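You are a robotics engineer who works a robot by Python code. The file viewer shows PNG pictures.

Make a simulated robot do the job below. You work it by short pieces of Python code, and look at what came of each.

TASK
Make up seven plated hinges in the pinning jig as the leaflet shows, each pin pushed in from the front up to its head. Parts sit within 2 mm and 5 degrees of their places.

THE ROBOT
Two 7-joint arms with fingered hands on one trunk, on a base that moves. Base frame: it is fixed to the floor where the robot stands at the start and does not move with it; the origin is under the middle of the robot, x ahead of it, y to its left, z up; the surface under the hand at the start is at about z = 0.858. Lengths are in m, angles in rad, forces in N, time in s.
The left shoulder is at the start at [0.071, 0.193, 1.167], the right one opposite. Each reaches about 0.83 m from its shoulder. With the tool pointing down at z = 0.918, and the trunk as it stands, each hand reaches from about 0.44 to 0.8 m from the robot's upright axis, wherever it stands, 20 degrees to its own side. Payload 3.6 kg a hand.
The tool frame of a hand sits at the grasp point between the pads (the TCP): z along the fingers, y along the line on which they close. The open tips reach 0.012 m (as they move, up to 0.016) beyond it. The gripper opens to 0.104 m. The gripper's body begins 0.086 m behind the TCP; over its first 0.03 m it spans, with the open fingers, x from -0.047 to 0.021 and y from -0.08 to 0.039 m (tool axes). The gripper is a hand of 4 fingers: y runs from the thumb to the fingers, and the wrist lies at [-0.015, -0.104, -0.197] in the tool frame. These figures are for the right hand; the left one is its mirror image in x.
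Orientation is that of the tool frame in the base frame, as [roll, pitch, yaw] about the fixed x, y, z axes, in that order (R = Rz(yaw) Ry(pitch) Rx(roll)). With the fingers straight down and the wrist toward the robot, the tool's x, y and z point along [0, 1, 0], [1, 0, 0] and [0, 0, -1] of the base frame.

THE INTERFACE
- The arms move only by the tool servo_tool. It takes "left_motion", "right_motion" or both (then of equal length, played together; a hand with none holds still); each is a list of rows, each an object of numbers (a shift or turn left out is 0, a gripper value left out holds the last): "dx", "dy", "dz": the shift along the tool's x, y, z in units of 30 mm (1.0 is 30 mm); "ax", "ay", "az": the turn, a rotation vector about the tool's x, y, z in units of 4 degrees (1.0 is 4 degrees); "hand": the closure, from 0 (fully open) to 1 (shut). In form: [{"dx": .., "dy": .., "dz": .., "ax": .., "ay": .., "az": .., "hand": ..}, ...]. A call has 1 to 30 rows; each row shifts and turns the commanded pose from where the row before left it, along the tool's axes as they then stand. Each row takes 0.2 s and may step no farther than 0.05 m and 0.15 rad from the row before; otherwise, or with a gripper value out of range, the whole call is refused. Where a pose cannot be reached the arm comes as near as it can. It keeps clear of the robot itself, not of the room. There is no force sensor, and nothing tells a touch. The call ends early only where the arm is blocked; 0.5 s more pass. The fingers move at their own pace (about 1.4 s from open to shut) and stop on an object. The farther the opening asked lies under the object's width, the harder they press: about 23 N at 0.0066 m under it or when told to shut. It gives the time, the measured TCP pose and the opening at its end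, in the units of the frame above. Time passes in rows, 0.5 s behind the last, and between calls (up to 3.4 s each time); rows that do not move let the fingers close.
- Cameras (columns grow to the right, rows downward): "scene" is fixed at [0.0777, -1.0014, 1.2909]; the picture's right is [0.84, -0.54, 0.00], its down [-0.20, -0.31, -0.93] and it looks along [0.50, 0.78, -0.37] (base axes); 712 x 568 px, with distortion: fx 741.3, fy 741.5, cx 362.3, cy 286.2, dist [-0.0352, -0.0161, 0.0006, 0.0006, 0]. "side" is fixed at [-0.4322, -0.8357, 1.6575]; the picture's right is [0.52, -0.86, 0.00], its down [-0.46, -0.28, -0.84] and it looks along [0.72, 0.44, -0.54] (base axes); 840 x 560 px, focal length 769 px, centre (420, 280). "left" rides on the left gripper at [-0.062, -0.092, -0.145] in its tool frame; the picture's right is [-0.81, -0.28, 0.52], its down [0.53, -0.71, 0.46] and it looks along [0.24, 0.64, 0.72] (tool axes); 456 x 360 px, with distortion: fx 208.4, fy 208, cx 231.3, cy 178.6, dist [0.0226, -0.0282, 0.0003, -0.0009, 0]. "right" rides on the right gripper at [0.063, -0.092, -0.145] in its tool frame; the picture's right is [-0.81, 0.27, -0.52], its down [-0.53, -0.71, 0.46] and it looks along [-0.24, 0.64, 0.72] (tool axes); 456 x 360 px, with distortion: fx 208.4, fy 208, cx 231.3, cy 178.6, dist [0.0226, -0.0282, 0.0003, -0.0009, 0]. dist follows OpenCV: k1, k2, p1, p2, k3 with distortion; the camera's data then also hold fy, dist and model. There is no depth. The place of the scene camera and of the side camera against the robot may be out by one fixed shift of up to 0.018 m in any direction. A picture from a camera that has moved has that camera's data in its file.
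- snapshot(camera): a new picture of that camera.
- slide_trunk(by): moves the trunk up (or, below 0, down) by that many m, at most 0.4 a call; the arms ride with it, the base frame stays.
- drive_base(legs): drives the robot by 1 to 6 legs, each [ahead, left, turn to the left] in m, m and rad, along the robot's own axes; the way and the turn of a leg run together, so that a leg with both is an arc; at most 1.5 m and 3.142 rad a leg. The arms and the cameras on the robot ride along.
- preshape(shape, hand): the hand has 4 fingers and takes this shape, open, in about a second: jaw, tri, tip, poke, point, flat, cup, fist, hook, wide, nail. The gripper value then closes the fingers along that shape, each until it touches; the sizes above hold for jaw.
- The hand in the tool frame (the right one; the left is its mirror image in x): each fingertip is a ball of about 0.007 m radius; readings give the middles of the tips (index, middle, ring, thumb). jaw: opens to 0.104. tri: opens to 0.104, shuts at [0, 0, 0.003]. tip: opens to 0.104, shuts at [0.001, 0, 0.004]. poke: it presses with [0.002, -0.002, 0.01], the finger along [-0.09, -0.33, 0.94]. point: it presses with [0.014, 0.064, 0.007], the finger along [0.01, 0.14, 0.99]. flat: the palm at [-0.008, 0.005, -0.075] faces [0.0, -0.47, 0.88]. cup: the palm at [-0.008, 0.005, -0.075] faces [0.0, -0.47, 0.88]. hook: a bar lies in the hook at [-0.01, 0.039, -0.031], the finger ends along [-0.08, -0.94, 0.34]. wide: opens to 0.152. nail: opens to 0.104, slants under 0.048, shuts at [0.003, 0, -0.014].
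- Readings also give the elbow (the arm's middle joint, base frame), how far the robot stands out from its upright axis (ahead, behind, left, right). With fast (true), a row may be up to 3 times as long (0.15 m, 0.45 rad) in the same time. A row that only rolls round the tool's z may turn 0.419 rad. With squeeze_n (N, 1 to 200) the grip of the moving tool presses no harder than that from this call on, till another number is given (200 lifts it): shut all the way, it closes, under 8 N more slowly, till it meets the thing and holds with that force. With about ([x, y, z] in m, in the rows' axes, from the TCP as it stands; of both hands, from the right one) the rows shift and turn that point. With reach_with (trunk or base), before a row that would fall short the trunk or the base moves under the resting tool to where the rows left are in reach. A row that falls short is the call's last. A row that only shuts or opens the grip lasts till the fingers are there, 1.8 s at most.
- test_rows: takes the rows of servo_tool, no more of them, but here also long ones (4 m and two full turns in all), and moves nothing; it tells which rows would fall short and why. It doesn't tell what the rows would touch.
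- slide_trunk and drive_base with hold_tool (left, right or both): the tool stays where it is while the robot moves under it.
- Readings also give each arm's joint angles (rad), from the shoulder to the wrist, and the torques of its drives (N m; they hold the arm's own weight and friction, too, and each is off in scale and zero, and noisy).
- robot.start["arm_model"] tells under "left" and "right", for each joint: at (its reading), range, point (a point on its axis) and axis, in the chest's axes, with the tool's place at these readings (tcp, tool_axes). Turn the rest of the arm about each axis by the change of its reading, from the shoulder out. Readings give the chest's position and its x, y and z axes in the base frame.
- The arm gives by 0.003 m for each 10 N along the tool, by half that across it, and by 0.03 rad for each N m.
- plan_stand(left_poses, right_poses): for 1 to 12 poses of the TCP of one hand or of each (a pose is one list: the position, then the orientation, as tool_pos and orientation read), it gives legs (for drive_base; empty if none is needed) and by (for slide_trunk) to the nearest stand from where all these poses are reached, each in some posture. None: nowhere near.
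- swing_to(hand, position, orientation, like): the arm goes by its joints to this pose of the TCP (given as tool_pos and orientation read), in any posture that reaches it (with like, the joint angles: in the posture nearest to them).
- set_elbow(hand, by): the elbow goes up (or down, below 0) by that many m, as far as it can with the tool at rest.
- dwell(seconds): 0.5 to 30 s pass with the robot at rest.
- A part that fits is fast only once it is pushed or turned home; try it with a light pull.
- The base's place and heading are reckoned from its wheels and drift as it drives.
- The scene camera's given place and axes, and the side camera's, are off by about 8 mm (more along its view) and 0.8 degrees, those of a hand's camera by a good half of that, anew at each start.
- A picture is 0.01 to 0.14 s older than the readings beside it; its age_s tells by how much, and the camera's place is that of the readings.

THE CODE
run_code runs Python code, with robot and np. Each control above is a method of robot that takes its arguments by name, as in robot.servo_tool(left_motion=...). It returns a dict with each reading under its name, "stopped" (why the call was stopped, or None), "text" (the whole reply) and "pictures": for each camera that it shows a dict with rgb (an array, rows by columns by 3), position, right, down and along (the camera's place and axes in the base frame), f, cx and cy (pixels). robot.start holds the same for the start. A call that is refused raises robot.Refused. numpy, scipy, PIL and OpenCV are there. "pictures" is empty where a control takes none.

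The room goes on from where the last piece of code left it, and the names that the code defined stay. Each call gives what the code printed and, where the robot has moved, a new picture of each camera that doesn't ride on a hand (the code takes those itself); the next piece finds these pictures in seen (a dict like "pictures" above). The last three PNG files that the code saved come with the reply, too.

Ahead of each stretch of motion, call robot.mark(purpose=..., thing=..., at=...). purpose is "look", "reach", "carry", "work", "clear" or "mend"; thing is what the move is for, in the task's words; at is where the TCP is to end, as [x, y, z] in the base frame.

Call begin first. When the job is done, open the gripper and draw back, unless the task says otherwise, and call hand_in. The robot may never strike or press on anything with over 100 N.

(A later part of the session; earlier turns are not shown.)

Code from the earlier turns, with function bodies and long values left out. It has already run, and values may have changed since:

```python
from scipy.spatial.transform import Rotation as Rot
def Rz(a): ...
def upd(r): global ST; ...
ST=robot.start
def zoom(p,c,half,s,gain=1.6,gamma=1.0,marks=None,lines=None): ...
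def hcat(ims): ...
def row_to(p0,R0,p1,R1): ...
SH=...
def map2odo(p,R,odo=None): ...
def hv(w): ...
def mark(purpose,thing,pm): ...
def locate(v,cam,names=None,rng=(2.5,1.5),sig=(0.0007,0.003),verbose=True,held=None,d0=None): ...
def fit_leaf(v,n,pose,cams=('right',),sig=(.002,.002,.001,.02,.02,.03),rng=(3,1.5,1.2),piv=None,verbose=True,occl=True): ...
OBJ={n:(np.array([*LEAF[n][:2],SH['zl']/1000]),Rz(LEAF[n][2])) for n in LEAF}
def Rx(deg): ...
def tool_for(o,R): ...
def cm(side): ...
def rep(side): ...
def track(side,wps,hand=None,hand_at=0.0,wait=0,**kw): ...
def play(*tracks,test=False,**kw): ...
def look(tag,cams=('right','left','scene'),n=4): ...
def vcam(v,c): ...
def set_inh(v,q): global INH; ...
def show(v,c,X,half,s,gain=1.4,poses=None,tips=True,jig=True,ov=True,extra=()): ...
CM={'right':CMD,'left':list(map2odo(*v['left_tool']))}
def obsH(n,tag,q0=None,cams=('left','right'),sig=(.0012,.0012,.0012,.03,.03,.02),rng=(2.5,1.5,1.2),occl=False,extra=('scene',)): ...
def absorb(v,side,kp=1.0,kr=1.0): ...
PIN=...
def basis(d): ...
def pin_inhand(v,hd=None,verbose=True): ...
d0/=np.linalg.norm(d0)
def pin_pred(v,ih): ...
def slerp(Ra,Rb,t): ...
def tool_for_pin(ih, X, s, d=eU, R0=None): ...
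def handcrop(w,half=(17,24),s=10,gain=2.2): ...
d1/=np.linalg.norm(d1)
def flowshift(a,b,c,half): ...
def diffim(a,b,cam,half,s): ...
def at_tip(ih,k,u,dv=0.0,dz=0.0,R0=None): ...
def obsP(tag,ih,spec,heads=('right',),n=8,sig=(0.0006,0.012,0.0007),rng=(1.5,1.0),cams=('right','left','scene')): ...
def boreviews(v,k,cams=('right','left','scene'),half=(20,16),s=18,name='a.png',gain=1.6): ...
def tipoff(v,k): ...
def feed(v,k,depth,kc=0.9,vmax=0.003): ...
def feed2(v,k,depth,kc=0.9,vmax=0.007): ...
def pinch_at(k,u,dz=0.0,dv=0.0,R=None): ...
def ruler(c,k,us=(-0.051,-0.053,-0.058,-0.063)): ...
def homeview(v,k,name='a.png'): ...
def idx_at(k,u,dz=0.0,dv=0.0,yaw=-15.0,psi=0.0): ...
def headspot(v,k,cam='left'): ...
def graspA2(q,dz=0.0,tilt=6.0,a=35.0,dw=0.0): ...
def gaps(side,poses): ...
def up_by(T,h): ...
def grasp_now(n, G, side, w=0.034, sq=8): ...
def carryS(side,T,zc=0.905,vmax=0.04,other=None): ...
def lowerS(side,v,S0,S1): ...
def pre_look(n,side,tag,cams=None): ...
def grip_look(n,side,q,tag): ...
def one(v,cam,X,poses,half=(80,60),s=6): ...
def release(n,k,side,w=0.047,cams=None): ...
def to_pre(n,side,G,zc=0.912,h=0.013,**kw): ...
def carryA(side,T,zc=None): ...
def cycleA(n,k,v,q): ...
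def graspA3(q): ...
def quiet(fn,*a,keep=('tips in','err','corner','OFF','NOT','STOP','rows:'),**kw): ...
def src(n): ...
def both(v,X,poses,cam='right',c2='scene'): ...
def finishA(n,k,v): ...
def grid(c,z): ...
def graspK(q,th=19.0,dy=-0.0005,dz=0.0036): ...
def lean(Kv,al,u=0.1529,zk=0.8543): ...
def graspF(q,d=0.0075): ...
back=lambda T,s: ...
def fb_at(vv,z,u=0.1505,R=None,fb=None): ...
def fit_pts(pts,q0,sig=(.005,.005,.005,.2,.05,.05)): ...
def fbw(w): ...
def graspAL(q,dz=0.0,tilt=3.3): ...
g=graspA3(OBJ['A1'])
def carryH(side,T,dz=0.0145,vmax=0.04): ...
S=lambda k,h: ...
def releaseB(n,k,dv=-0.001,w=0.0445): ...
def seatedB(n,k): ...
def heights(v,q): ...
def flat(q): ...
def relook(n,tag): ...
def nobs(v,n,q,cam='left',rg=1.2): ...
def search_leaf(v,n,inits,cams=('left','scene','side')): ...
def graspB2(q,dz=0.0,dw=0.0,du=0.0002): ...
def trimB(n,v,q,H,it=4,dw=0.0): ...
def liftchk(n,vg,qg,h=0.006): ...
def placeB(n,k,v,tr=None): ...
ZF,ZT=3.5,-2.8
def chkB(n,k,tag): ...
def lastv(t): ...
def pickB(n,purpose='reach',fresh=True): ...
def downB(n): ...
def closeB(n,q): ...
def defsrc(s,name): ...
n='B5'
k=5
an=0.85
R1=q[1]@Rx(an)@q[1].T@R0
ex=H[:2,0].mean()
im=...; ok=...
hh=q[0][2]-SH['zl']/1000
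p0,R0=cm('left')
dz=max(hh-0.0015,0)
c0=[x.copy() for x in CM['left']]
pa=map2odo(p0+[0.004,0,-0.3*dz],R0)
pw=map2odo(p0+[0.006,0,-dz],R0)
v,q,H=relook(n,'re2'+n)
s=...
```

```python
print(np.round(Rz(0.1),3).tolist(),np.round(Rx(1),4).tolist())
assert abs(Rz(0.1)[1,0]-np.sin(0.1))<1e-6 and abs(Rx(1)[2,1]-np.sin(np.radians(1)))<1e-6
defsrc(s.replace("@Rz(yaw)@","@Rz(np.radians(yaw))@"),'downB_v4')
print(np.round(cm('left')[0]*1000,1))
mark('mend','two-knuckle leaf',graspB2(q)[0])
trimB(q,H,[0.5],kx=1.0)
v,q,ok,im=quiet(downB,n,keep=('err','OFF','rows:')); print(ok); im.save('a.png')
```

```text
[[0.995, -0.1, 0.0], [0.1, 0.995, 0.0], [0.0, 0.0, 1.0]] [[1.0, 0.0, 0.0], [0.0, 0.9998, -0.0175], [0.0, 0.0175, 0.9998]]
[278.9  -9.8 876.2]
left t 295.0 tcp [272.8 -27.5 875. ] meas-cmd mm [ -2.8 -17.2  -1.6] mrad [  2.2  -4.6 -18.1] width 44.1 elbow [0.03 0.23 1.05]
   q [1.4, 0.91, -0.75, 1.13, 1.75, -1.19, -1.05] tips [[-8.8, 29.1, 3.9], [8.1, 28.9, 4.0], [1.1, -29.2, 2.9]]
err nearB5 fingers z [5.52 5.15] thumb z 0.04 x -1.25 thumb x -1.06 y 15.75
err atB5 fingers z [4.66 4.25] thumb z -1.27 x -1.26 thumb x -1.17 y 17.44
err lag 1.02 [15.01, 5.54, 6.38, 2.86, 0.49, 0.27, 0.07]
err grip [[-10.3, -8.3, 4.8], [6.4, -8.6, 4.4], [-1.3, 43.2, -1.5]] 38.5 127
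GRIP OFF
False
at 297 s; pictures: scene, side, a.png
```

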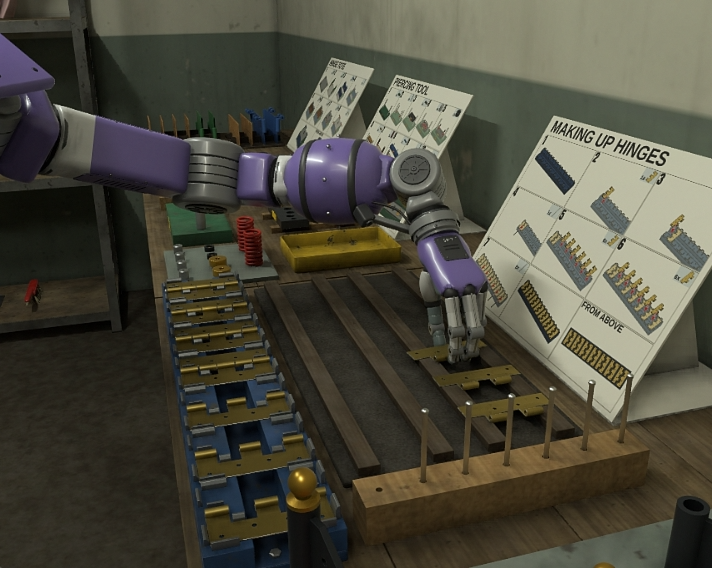

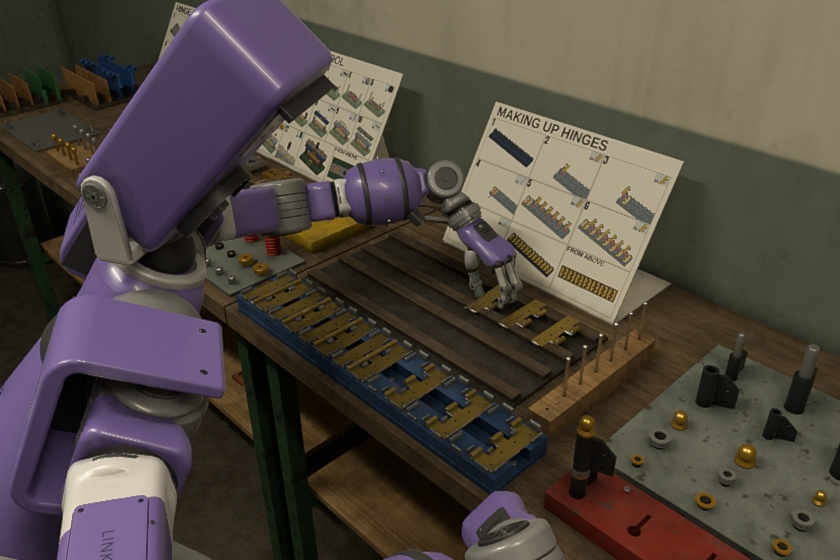

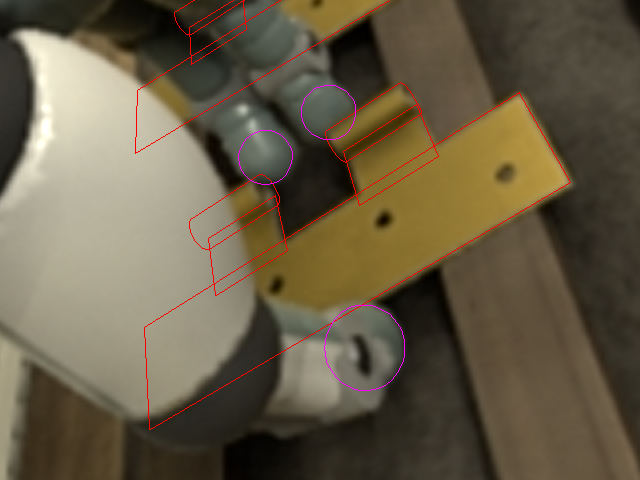

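```python
XT=-0.75
p0,R0=cm('left'); mark('mend','two-knuckle leaf',p0)
c0=[x.copy() for x in CM['left']]; pw=map2odo(p0+q[1]@[0.0011,0,0]+[0,0,0.0016],R0); pa=map2odo(p0+[0,0,0.0008],R0)
upd(robot.servo_tool(left_motion=[{'hand':float(hv(0.0445))},row_to(c0[0],c0[1],*pa),row_to(*pa,*pw)])); CM['left'][0],CM['left'][1]=pw
OBJ[n]=flat(q)
v,q,ok,im=quiet(downB,n,keep=('err','OFF','rows:')); print(ok); im.save('a.png')
```

```text
err nearB5 fingers z [5.65 5.23] thumb z -0.34 x -0.49 thumb x -0.21 y 17.37
err atB5 fingers z [4.83 4.42] thumb z -1.15 x -0.51 thumb x -0.25 y 16.73
err lag 1.05 [14.85, 5.8, 6.44, 2.78, 0.47, 0.25, 0.04]
err grip [[-8.9, -8.5, 4.7], [7.8, -8.8, 4.3], [0.2, 42.9, -1.9]] 38.5 129
err lift [[-8.5, -9.0, 4.7], [8.1, -9.1, 4.0], [-0.1, 42.6, -1.7]] 38.5 130 drift [-0.25 -0.28 -0.15]
True
at 301 s; pictures: scene, side, a.png
```

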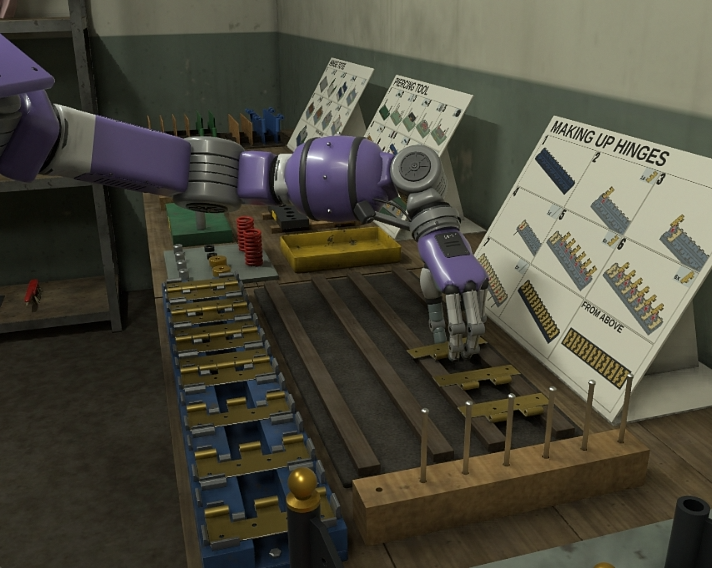

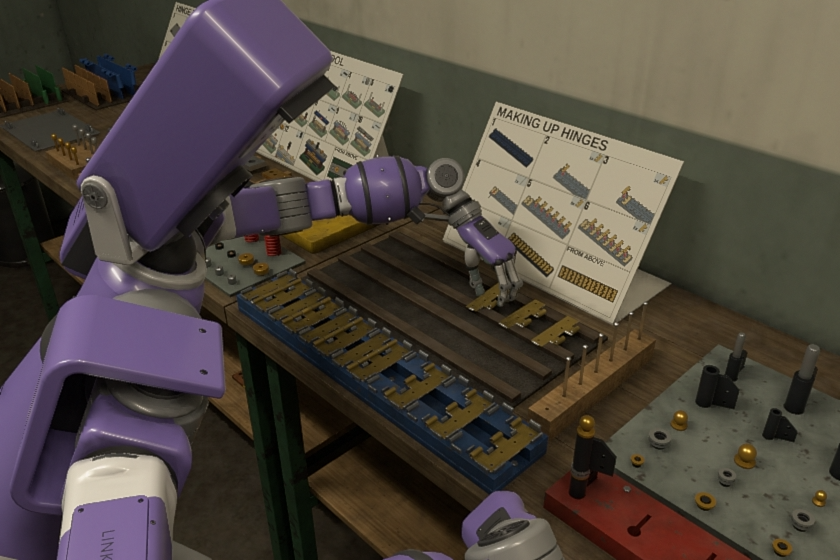

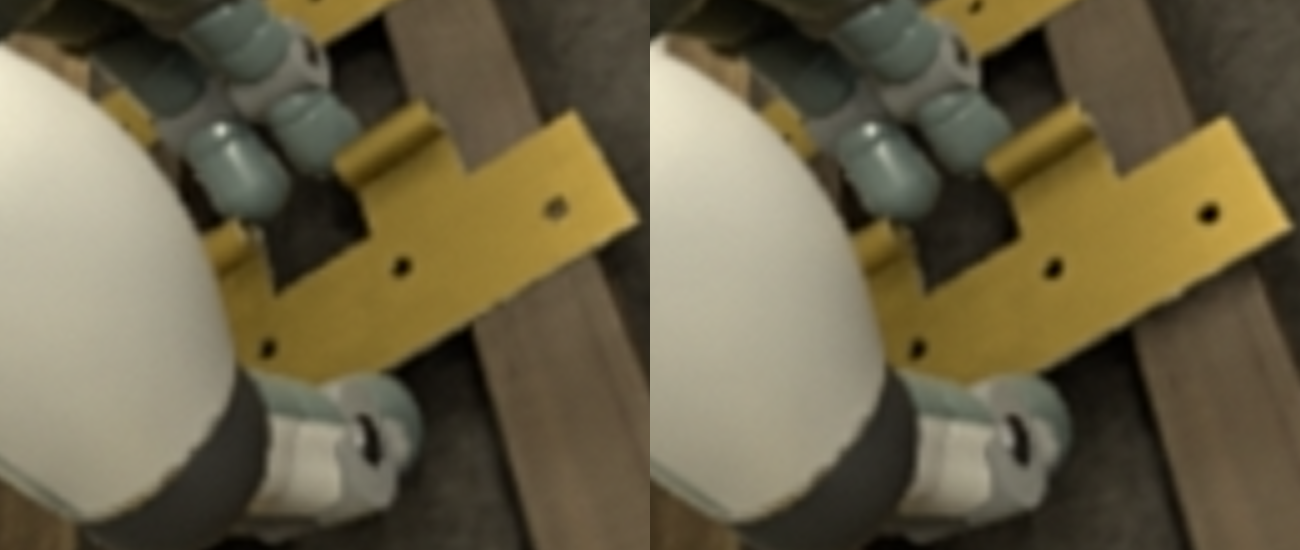

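```python
OBJ.pop('B5',None)
absorb(v,'left',0.8,[.2,.2,.5])
v,q,ok=quiet(placeB,n,k,v,keep=('err','OFF','rows:','corners')); print(ok)
```

```text
12 rows: every row is in reach
err hov [-0.81 -1.94 -1.29] [ 2.  -0.6  0.2] width 38.2 obs 92 z [ 4.4  3.6 -1.7]
err mid [ 0.36  0.12 -0.42] [ 2.3 -0.1  0.2] width 38.2 obs 122 z [ 4.3  3.5 -1.7]
err low [0.39 0.06 0.4 ] [ 1.9 -0.2  0.1] width 38.6 obs 130 z [ 3.9  3.1 -1.7]
plate corners over the rails [-0.2 -0.1  0.2  0.3] [[-9.0, -101.1, 895.7], [9.9, -101.4, 894.4], [0.6, -41.9, 892.2]]
err seated obs 125
True
at 308 s; pictures: scene, side, a.png, b.png
```

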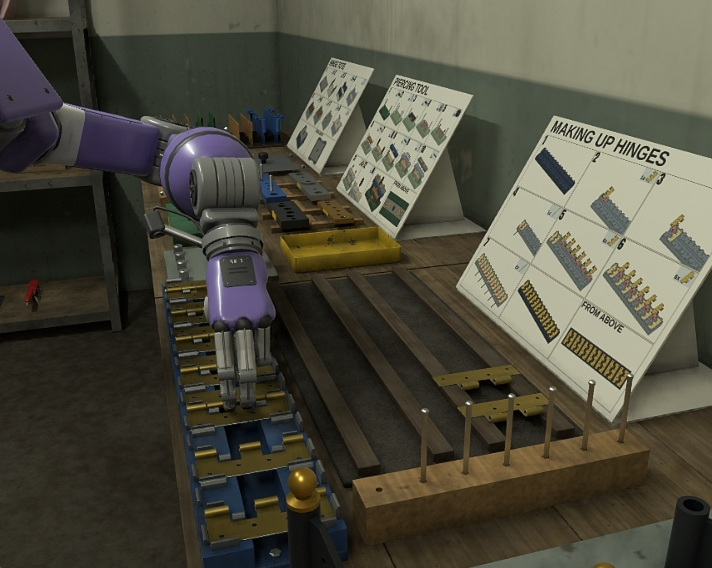

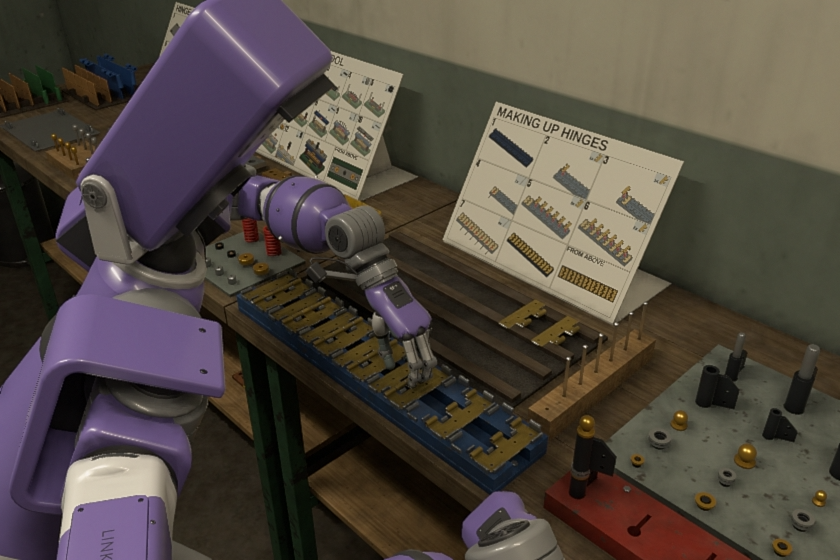

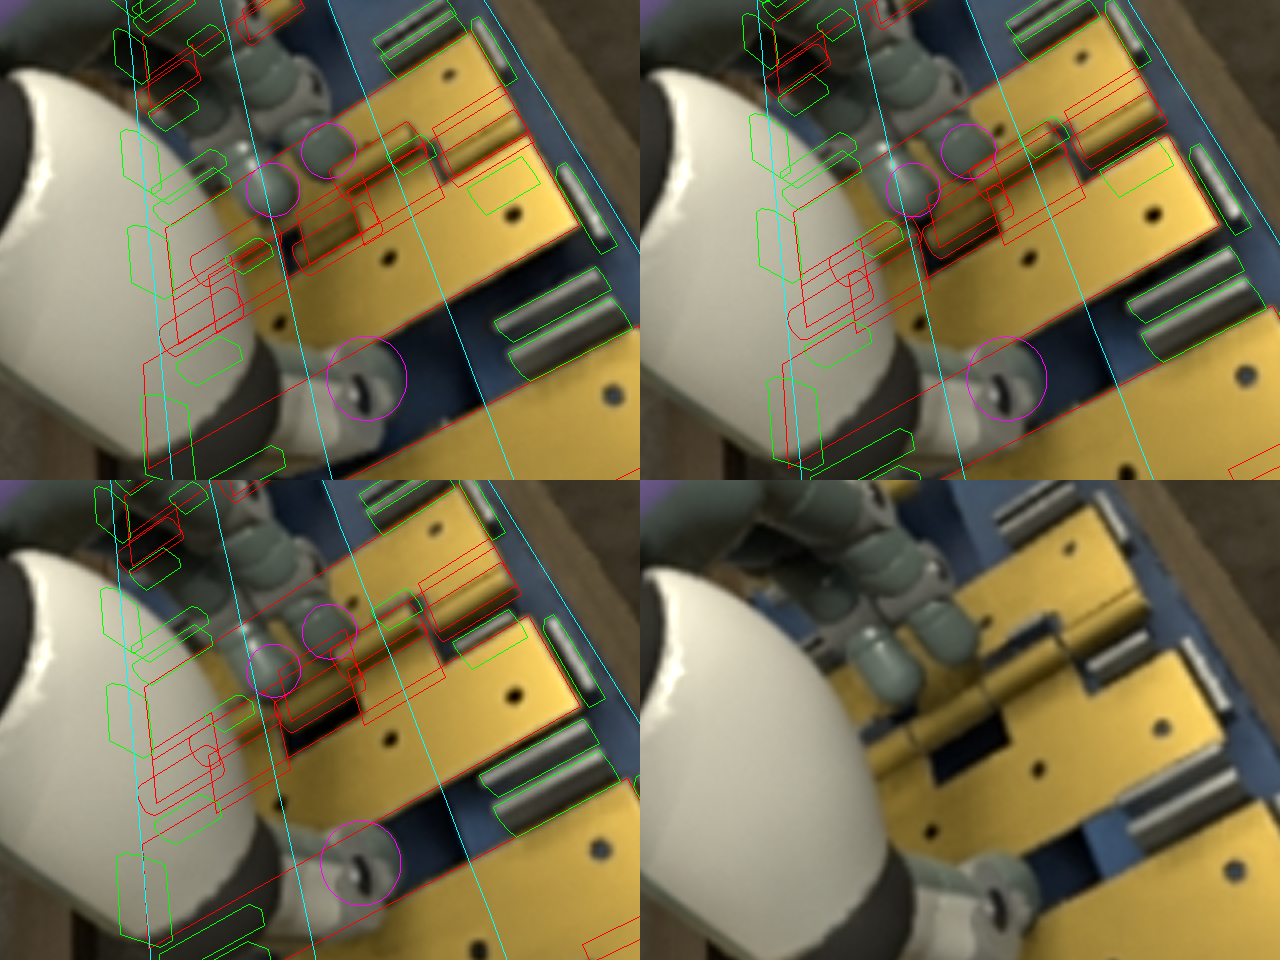

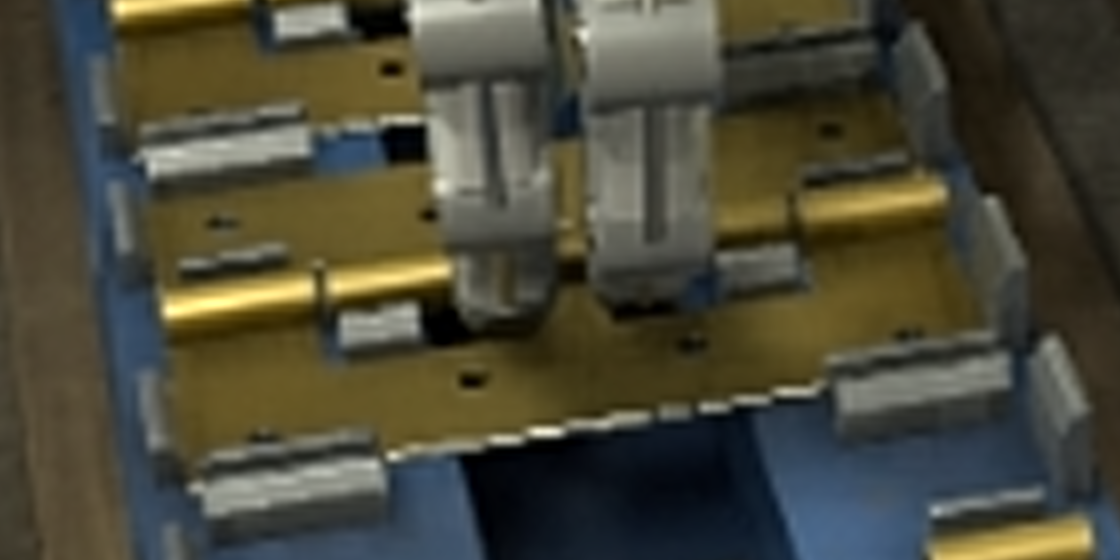

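```python
XT=-0.68; ZF=ZT+DZF
s=src('pickB').replace("tr=('left',[first]+tr[1],{0:hv(0.0445)})","tr=('left',[first]+tr[1],{3:hv(0.0445)})").replace("G=graspB2(OBJ[n],dz=-0.0007)","G=graspB2(OBJ[n],dz=-0.0007,du=-0.0005)")
assert '{3:hv' in s and 'du=-0.0005' in s
defsrc(s,'pickB_v5')
n='B6';k=6
v,q,ok,im=quiet(pickB,n,keep=('err','OFF','rows:')); print(ok); im.save('a.png')
```

```text
12 rows: every row is in reach
err pre [ 1.2  1.4  0.1 -0.8  0.1  0.5] width 0.0443 [16.96, 4.01, 6.01, 4.03, 0.55, 0.44, 0.14]
err nearB6 fingers z [6.53 6.14] thumb z 0.77 x -0.90 thumb x -0.83 y 16.41
err atB6 fingers z [4.47 4.07] thumb z -1.36 x -1.09 thumb x -0.73 y 16.73
err lag 0.87 [17.22, 3.66, 5.98, 3.67, 0.58, 0.38, 0.09]
TRIM OFF
False
at 312 s; pictures: scene, side, a.png
```

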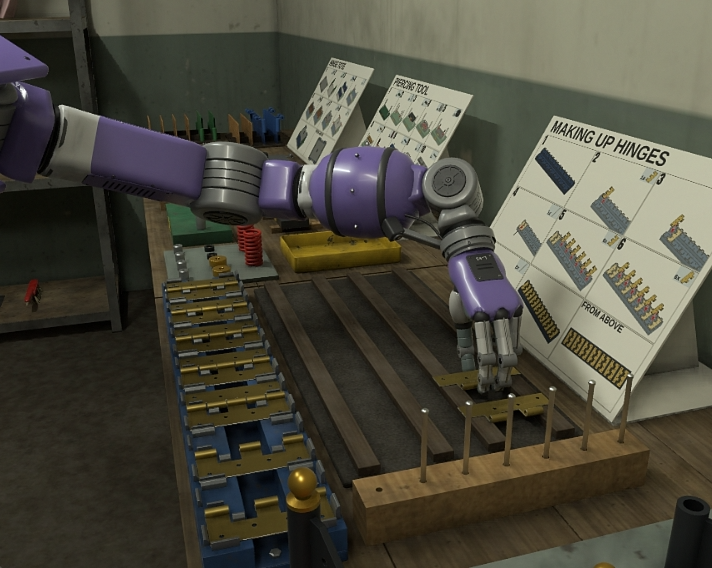

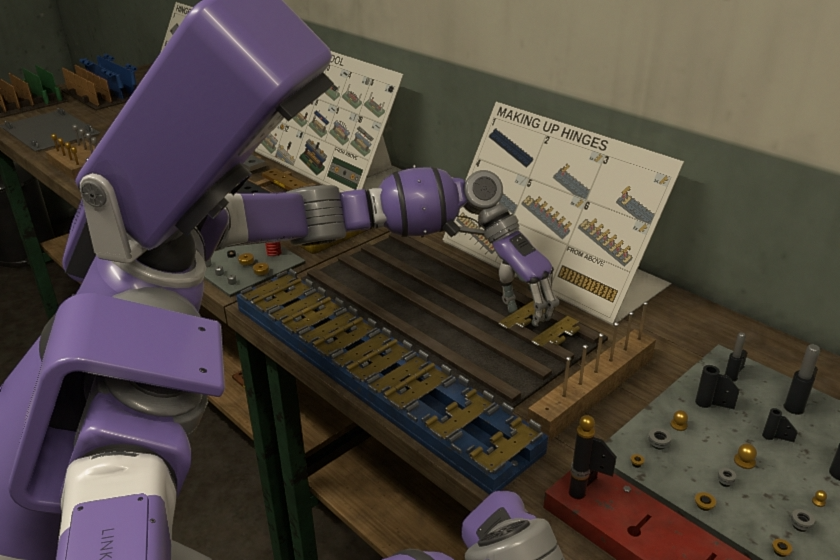

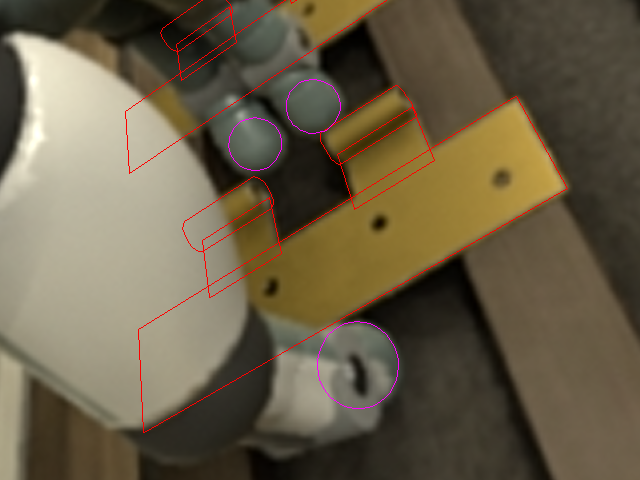

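```python
s='''
def nudgeB(n,q,H):
    ex=H[:2,0].mean()-(XT+0.1); p0,R0=cm('left'); d=-q[1]@np.array([ex,0,0])/1000
    play(('left',[map2odo(p0+d+[0,0,0.0012],R0),map2odo(p0+d+[0,0,0.0006],R0),map2odo(p0+d,R0)],{}))
    v,q,H=relook(n,'at'+n); ex=H[:2,0].mean()
    if not(H[2,2]<-0.9 and abs(ex-XT-0.1)<0.4): print('TRIM OFF'); return v,q,False,show(v,'left',q[0]+[0,0.018,0],(80,60),4,poses={n:q},gain=1.6)
    return closeB(n,q)
'''
defsrc(s,'nudgeB_v1')
H=heights(v,q)
v,q,ok,im=quiet(nudgeB,n,q,H,keep=('err','OFF','rows:')); print(ok); im.save('a.png')
```

```text
err atB6 fingers z [4.85 4.46] thumb z -0.97 x -0.67 thumb x -0.31 y 16.57
err grip [[-9.1, -9.1, 4.4], [7.6, -9.3, 3.9], [-0.2, 42.5, -1.5]] 38.5 129
err lift [[-9.0, -9.2, 4.4], [7.7, -9.4, 3.9], [-0.4, 42.5, -1.3]] 37.7 126 drift [-0.03 -0.06  0.02]
True
at 314 s; pictures: scene, side, a.png
```

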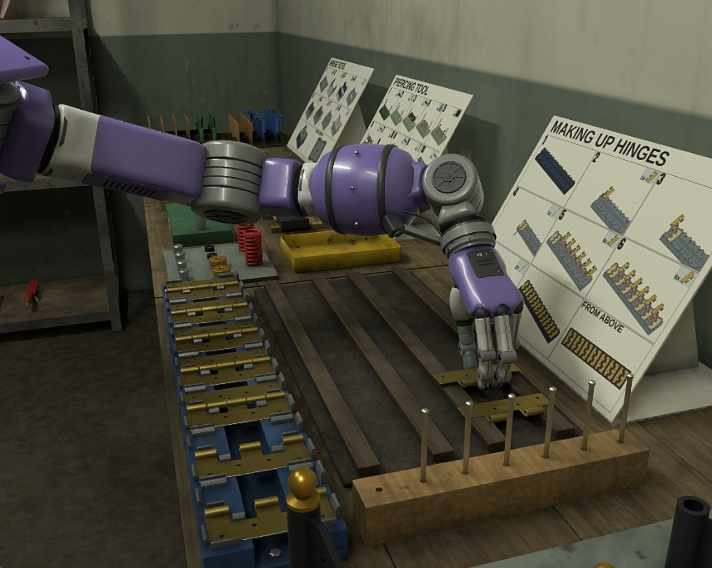

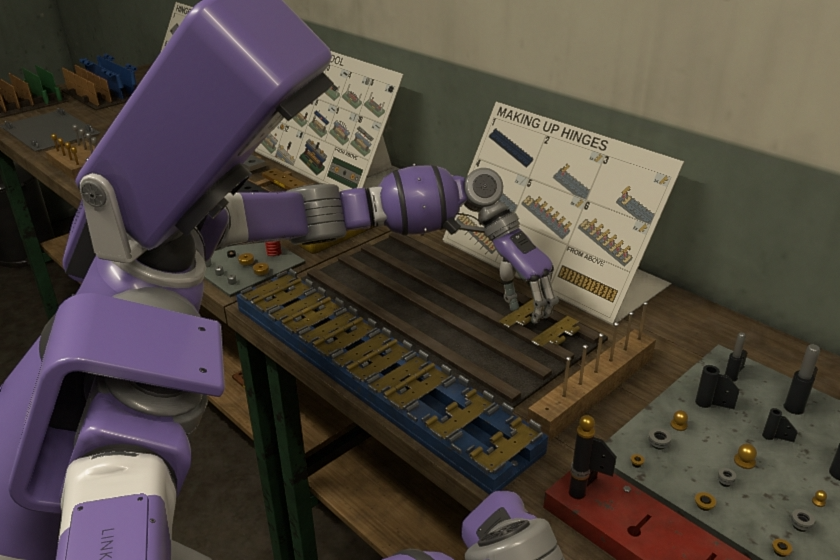

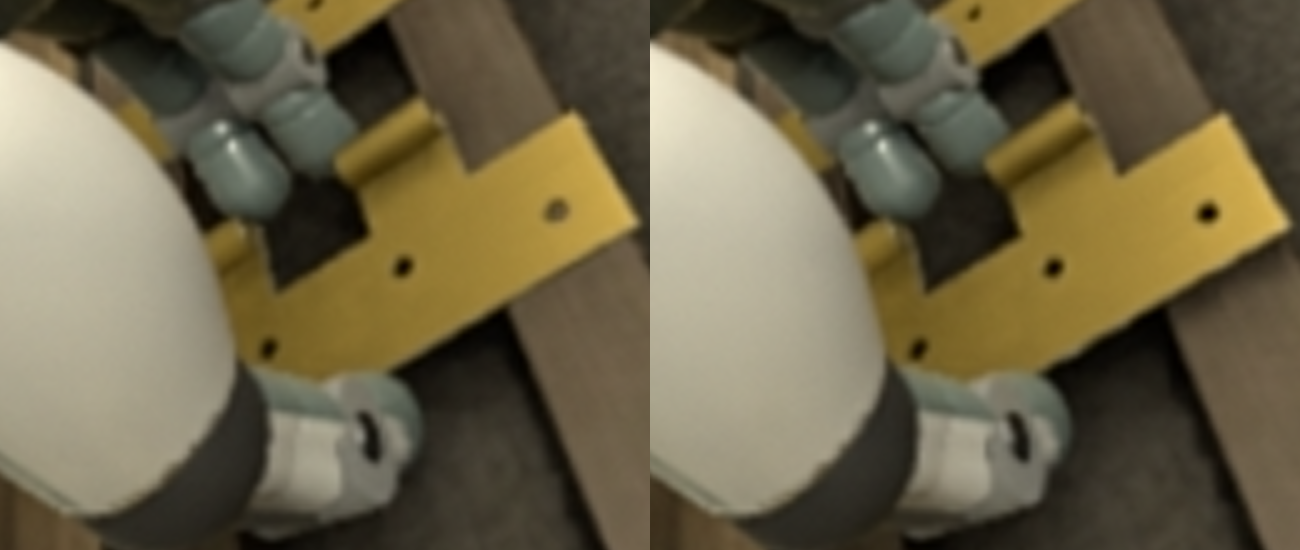

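```python
OBJ.pop('B6',None)
absorb(v,'left',0.8,[.2,.2,.5])
v,q,ok=quiet(placeB,n,k,v,keep=('err','OFF','rows:','corners')); print(ok)
```

```text
12 rows: every row is in reach
err hov [ 0.09 -0.81  0.17] [ 2.5 -0.4  0.3] width 37.4 obs 93 z [ 4.3  3.7 -1.3]
err mid [-0.5  -0.39 -0.9 ] [ 2.7  0.  -0.3] width 37.4 obs 116 z [ 4.2  3.6 -1.3]
err low [ 0.3  -0.29  0.16] [ 2.5 -0.2  0. ] width 37.4 obs 123 z [ 4.1  3.4 -1.3]
plate corners over the rails [-0.7 -0.6  0.1  0.2] [[-7.8, -189.2, 895.7], [8.6, -190.7, 894.4], [-0.2, -129.3, 891.4]]
err seated obs 123
True
at 321 s; pictures: scene, side, a.png, b.png
```

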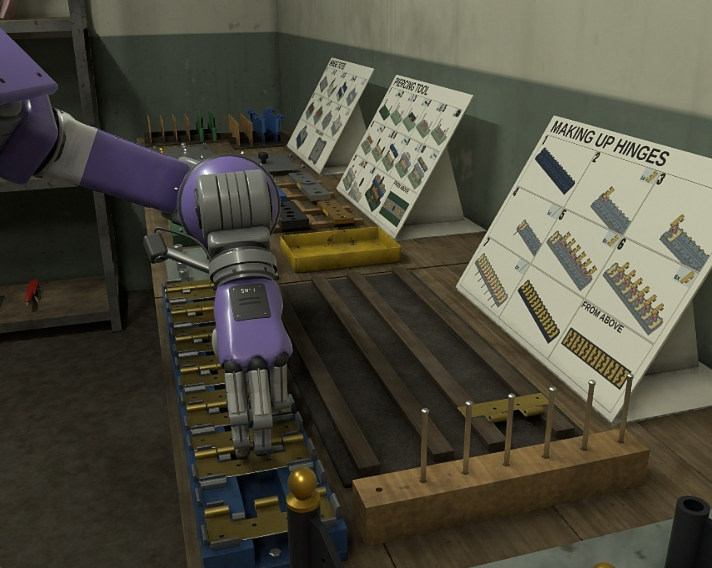

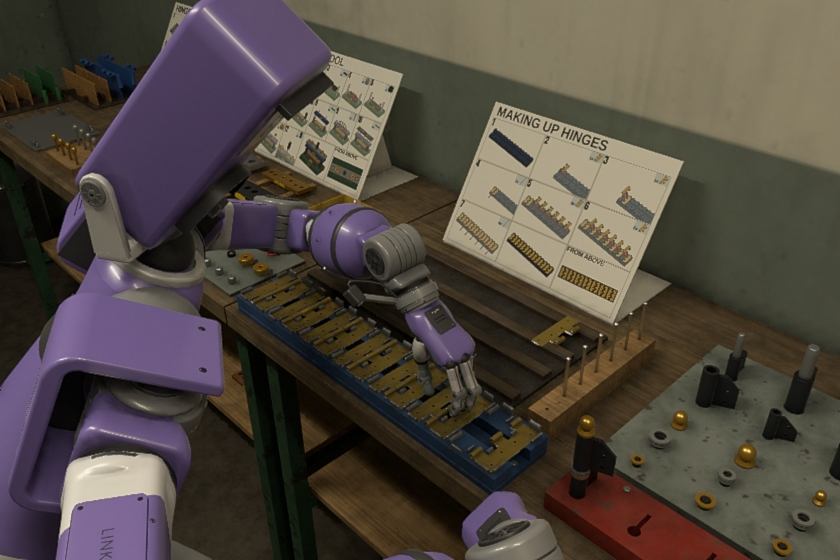

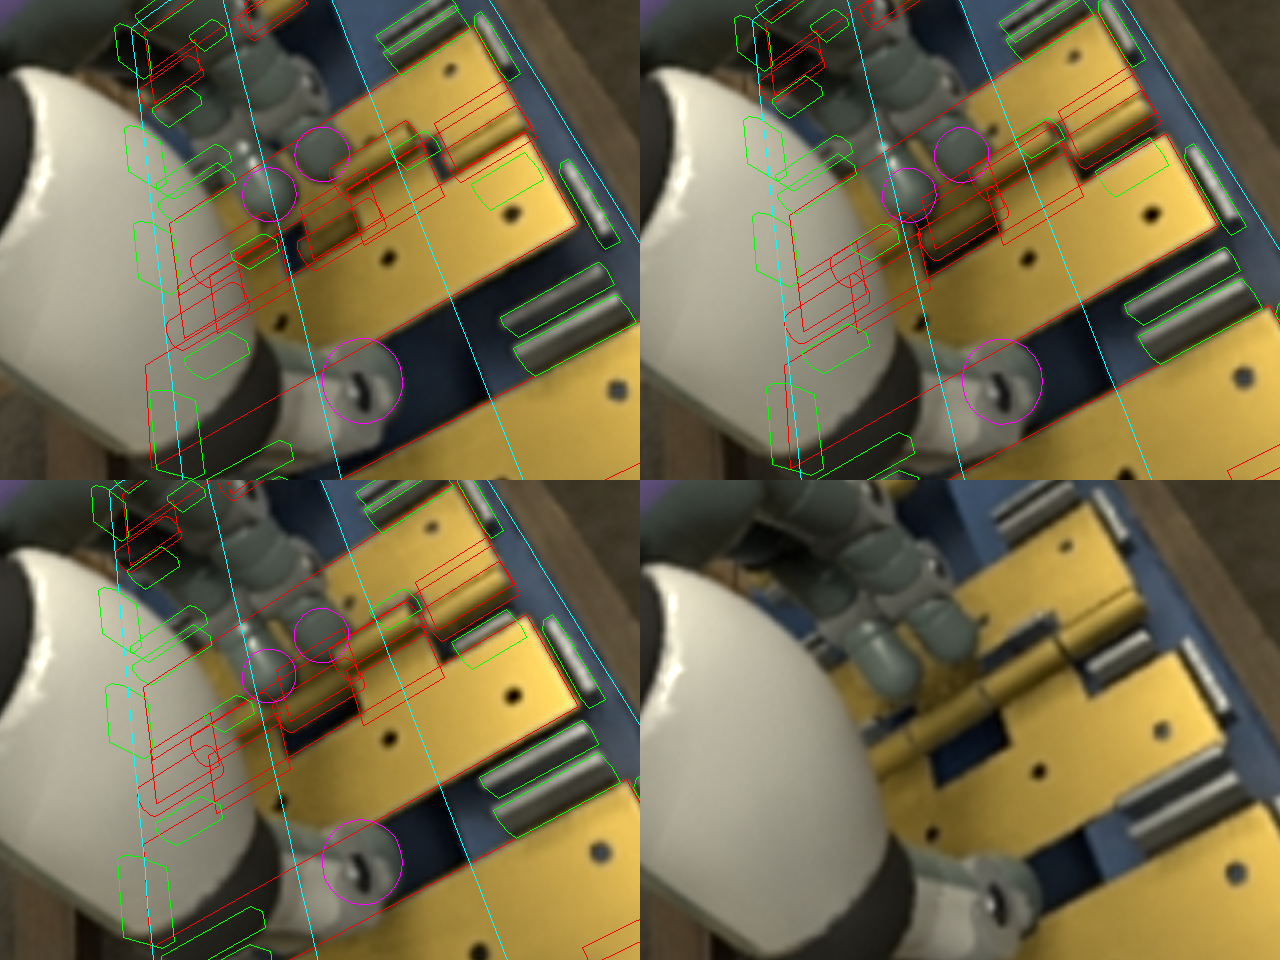

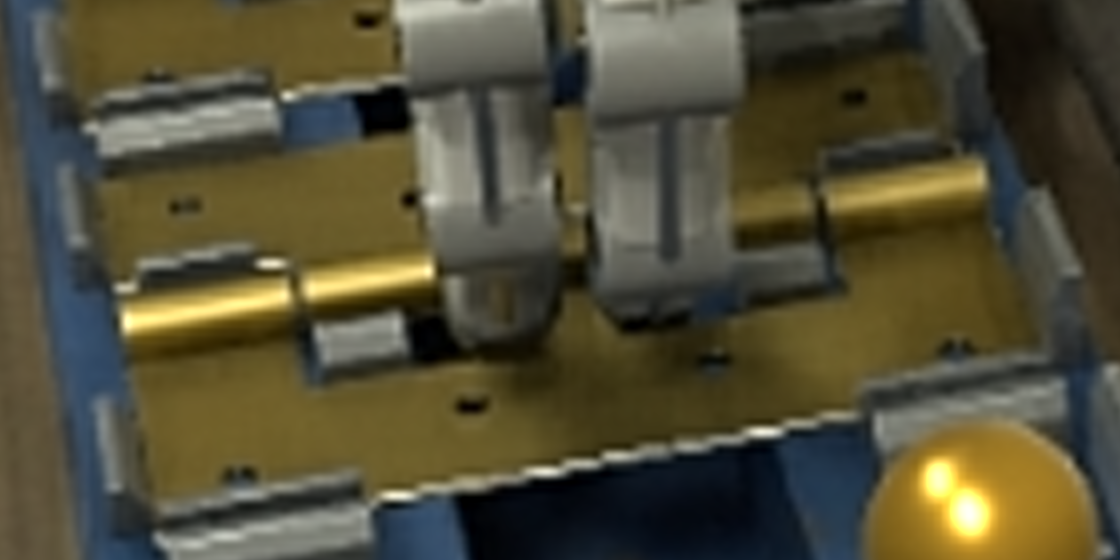

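```python
n='B7';k=7
v,q,ok,im=quiet(pickB,n,keep=('err','OFF','rows:')); print(ok); im.save('a.png')
```

```text
12 rows: every row is in reach
err pre [ 0.6  2.8  0.8 -2.8  1.   1.6] width 0.0445 [18.54, 2.84, 5.19, 4.16, 0.53, 0.46, 0.12]
err nearB7 fingers z [7.35 6.98] thumb z 1.47 x -0.82 thumb x -0.94 y 15.71
err atB7 fingers z [3.75 3.4 ] thumb z -2.04 x -0.28 thumb x 0.10 y 17.11
err lag 0.12 [17.55, 1.64, 3.97, 3.18, 0.27, 0.15, 0.05]
err grip [[-8.4, -9.9, 3.4], [8.3, -10.1, 3.0], [0.2, 41.6, -3.2]] 36.5 130
err lift [[-8.0, -9.9, 3.8], [8.7, -10.0, 3.4], [0.5, 41.7, -2.7]] 35.5 124 drift [-0.37  0.02  0.42]
False
at 327 s; pictures: scene, side, a.png
```

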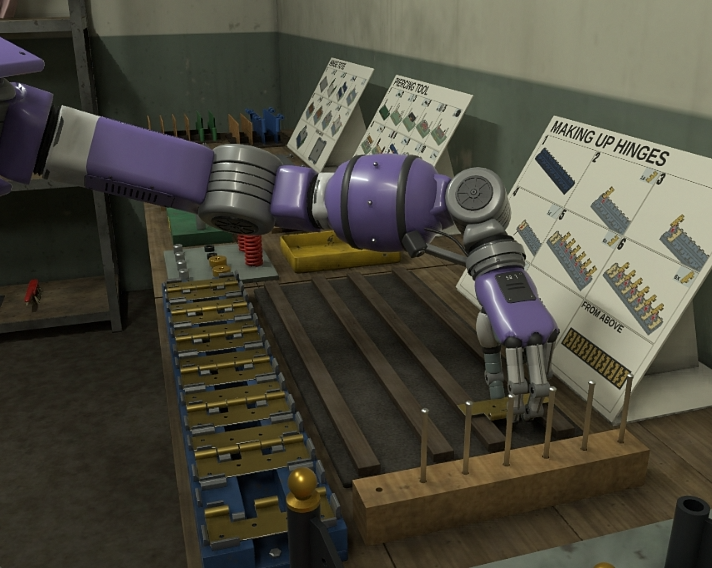

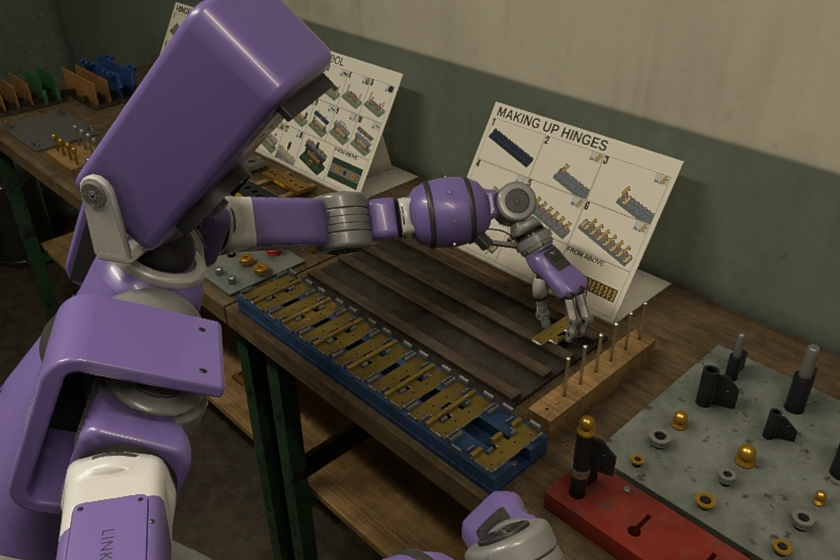

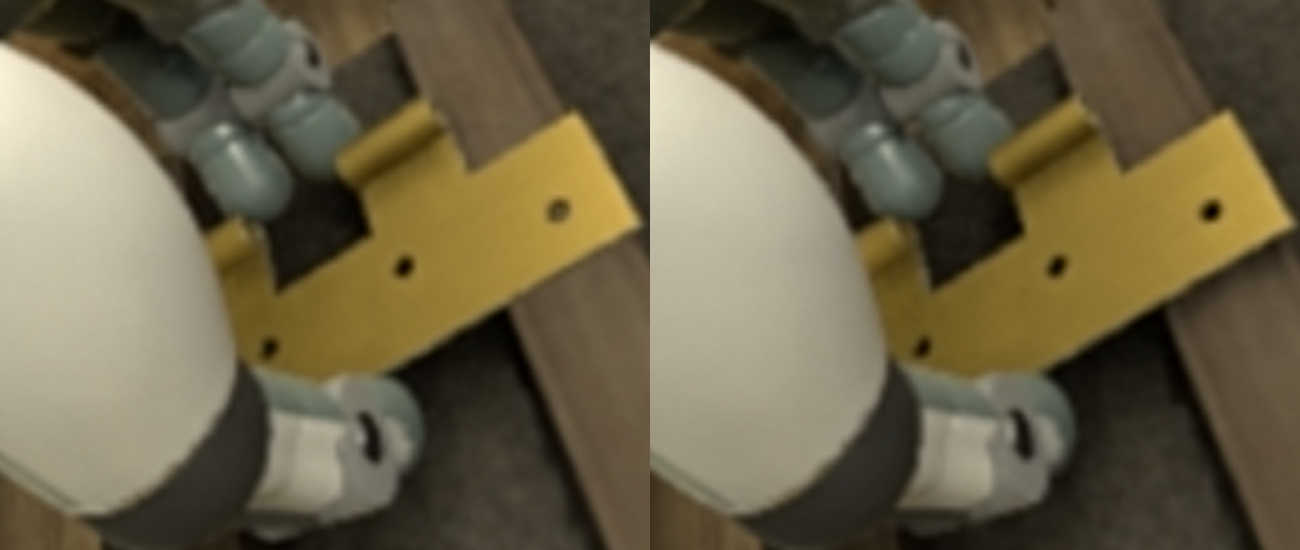

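```python
v0=v; ih0=INH[0].copy()
upd(robot.dwell(seconds=1.0))
v,q=obsH(n,'hold'+n,cams=('left',),sig=(.0007,.0007,.0007,.02,.015,.02),rng=(3,1.5,1.2),extra=()); H=heights(v,q)
print(np.round(H,1).tolist(),ST['left_grip_width'],(INH[0]-ih0)*1000)
c0=vcam(v0,'left').proj(q[0]+q[1]@[0,0.015,0]); hcat([zoom(x['left'],c0,(65,55),5,1.7) for x in (v0,v)]).save('a.png')
```

```text
left seen-prior mm [ 0.38  0.03 -0.55] mrad [ 1.1 -2.2  0.6] sd [0.6  0.69 0.56 2.75 2.47 2.77] n 29 0 rms 0.40
B7 at [ 280.3  -172.69  871.91] deg [ 0.63  0.25 -0.35] | moved [ 0.01 -0.19 -0.3 ] [-0.18  0.19 -0.06] sd [0.17 0.38 0.49 0.54 0.61 0.46] {'left': 126} rms 0.59
  tips in leaf frame  [[-8.7, -9.2, 2.6], [9.5, -10.2, 3.6], [0.9, 42.4, -2.0]]
  in hand [-0.56 15.53  6.37] [ 7.57 -0.37 -0.1 ]
[[-8.0, -9.7, 3.9], [8.7, -9.8, 3.6], [0.4, 41.9, -2.3]] 0.0356 [-0.01547081  0.16204329  0.26050786]
at 328 s; pictures: scene, side, a.png
```

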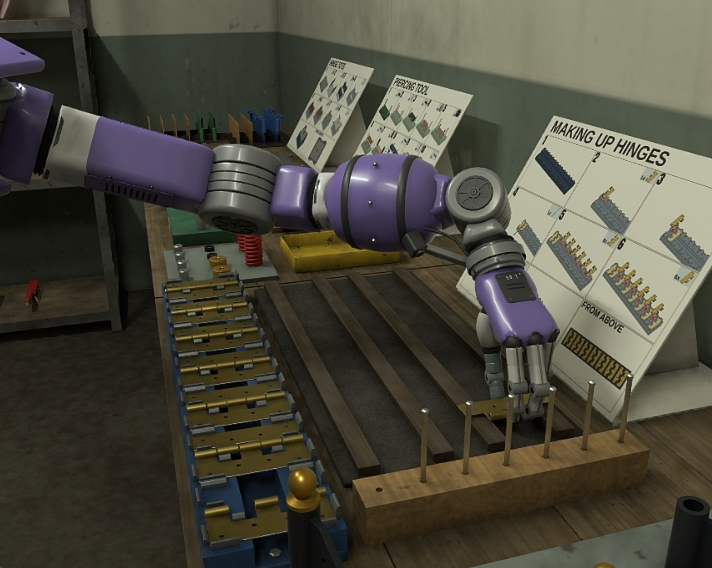

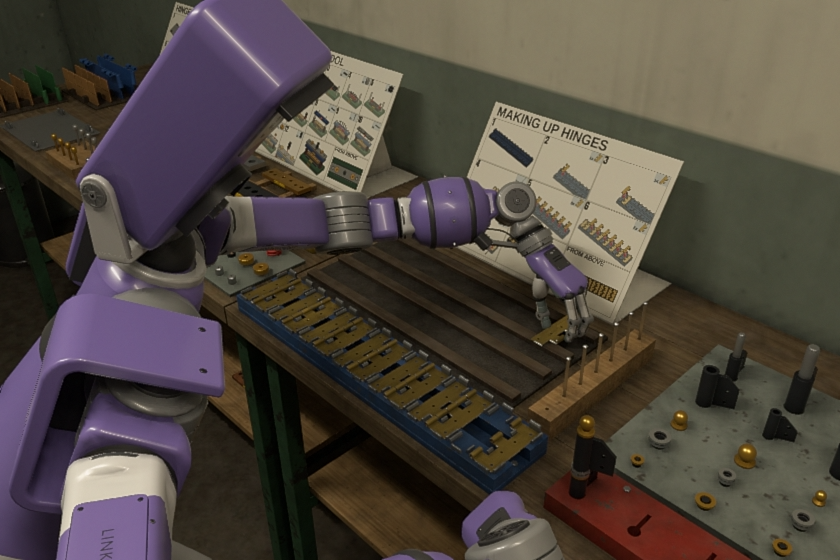

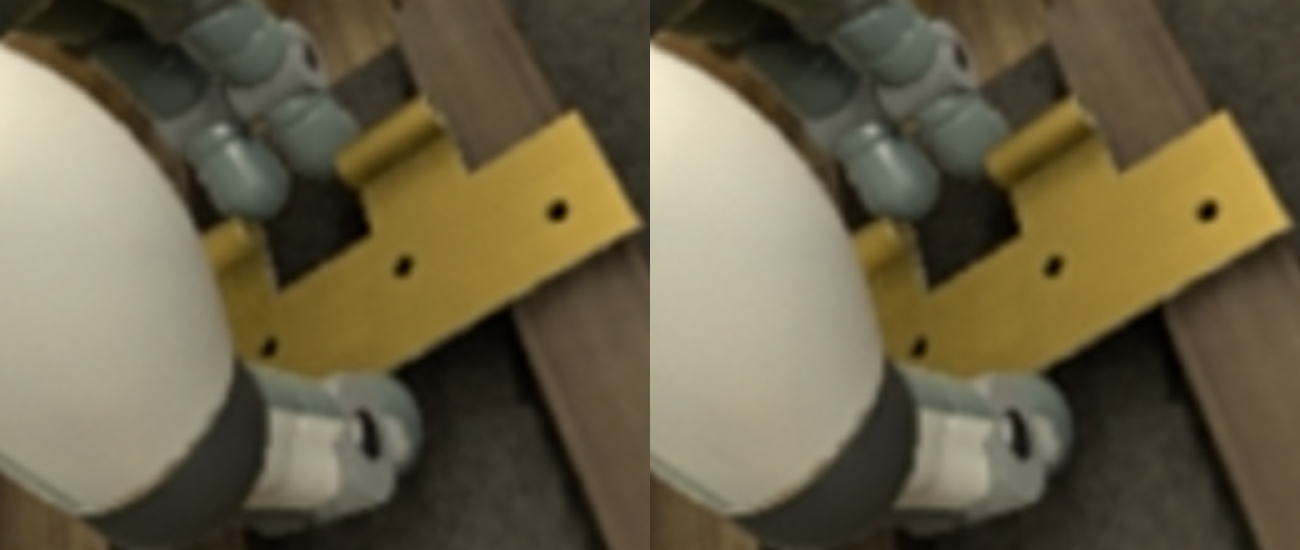

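```python
OBJ.pop('B7',None)
absorb(v,'left',0.7,[.2,.2,.5])
tr=carryH('left',tool_for(*S(k,0.0150)),dz=0.0135,vmax=0.036); print(gaps('left',tr[1]))
v,q,ok=quiet(placeB,n,k,v,tr,keep=('err','OFF','rows:','corners')); print(ok)
```

```text
{'post': 92, 'pins': 14}
12 rows: every row is in reach
Traceback (most recent call last):
  File "code209", line 4, in <module>
    v,q,ok=quiet(placeB,n,k,v,tr,keep=('err','OFF','rows:','corners')); print(ok)
           ~~~~~^^^^^^^^^^^^^^^^^^^^^^^^^^^^^^^^^^^^^^^^^^^^^^^^^^^^^^
  File "code106", line 6, in quiet
    with contextlib.redirect_stdout(b): r=fn(*a,**kw)
                                          ~~^^^^^^^^^
AssertionError: {'post': 92, 'pins': 14}
at 328 s; pictures: scene, side
```

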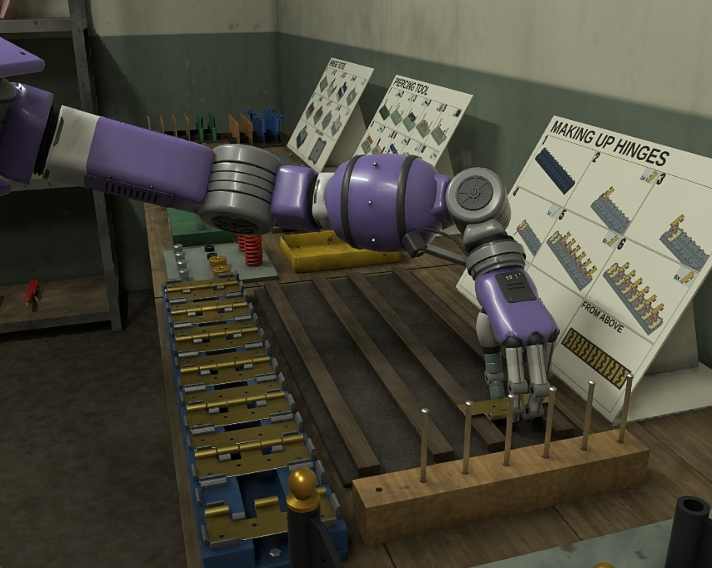

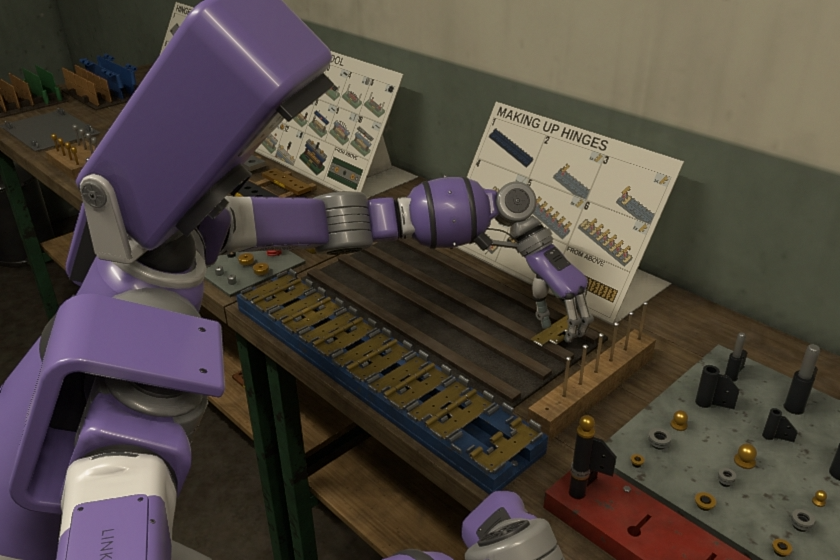

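```python
T=tool_for(*S(k,0.0150)); p0,R0=cm('left'); zt=T[0][2]+0.0135
print({i:np.round(PIN[i][0]*1000,1).tolist() if isinstance(PIN[i],(tuple,list)) else np.round(np.array(PIN[i])*1000,1).tolist() for i in PIN})
mid=np.array([0.085,-0.190,zt]); d0=(mid-p0)[:2]; d0/=np.linalg.norm(d0); d1=(T[0]-mid)[:2]; d1/=np.linalg.norm(d1)
tr=track('left',[(p0+[0,0,0.02],R0),(np.r_[p0[:2]+0.016*d0,zt],R0),(mid,T[1]),(np.r_[T[0][:2]-0.014*d1,zt],T[1]),T],vmax=0.036,blend=0.008,acc=0.013,vstart=0.005,vend=0.005)
g=gaps('left',tr[1]); print(g)
if min(g.values())>25:
    v,q,ok=quiet(placeB,n,k,v,tr,keep=('err','OFF','rows:','corners')); print(ok)
```

```text
Traceback (most recent call last):
  File "code210", line 2, in <module>
    print({i:np.round(PIN[i][0]*1000,1).tolist() if isinstance(PIN[i],(tuple,list)) else np.round(np.array(PIN[i])*1000,1).tolist() for i in PIN})
                                                                                                  ~~~~~~~~~~~~~~~~^~~~~
TypeError: unsupported operand type(s) for *: 'dict' and 'int'
at 328 s; pictures: none, as the robot has not moved
```

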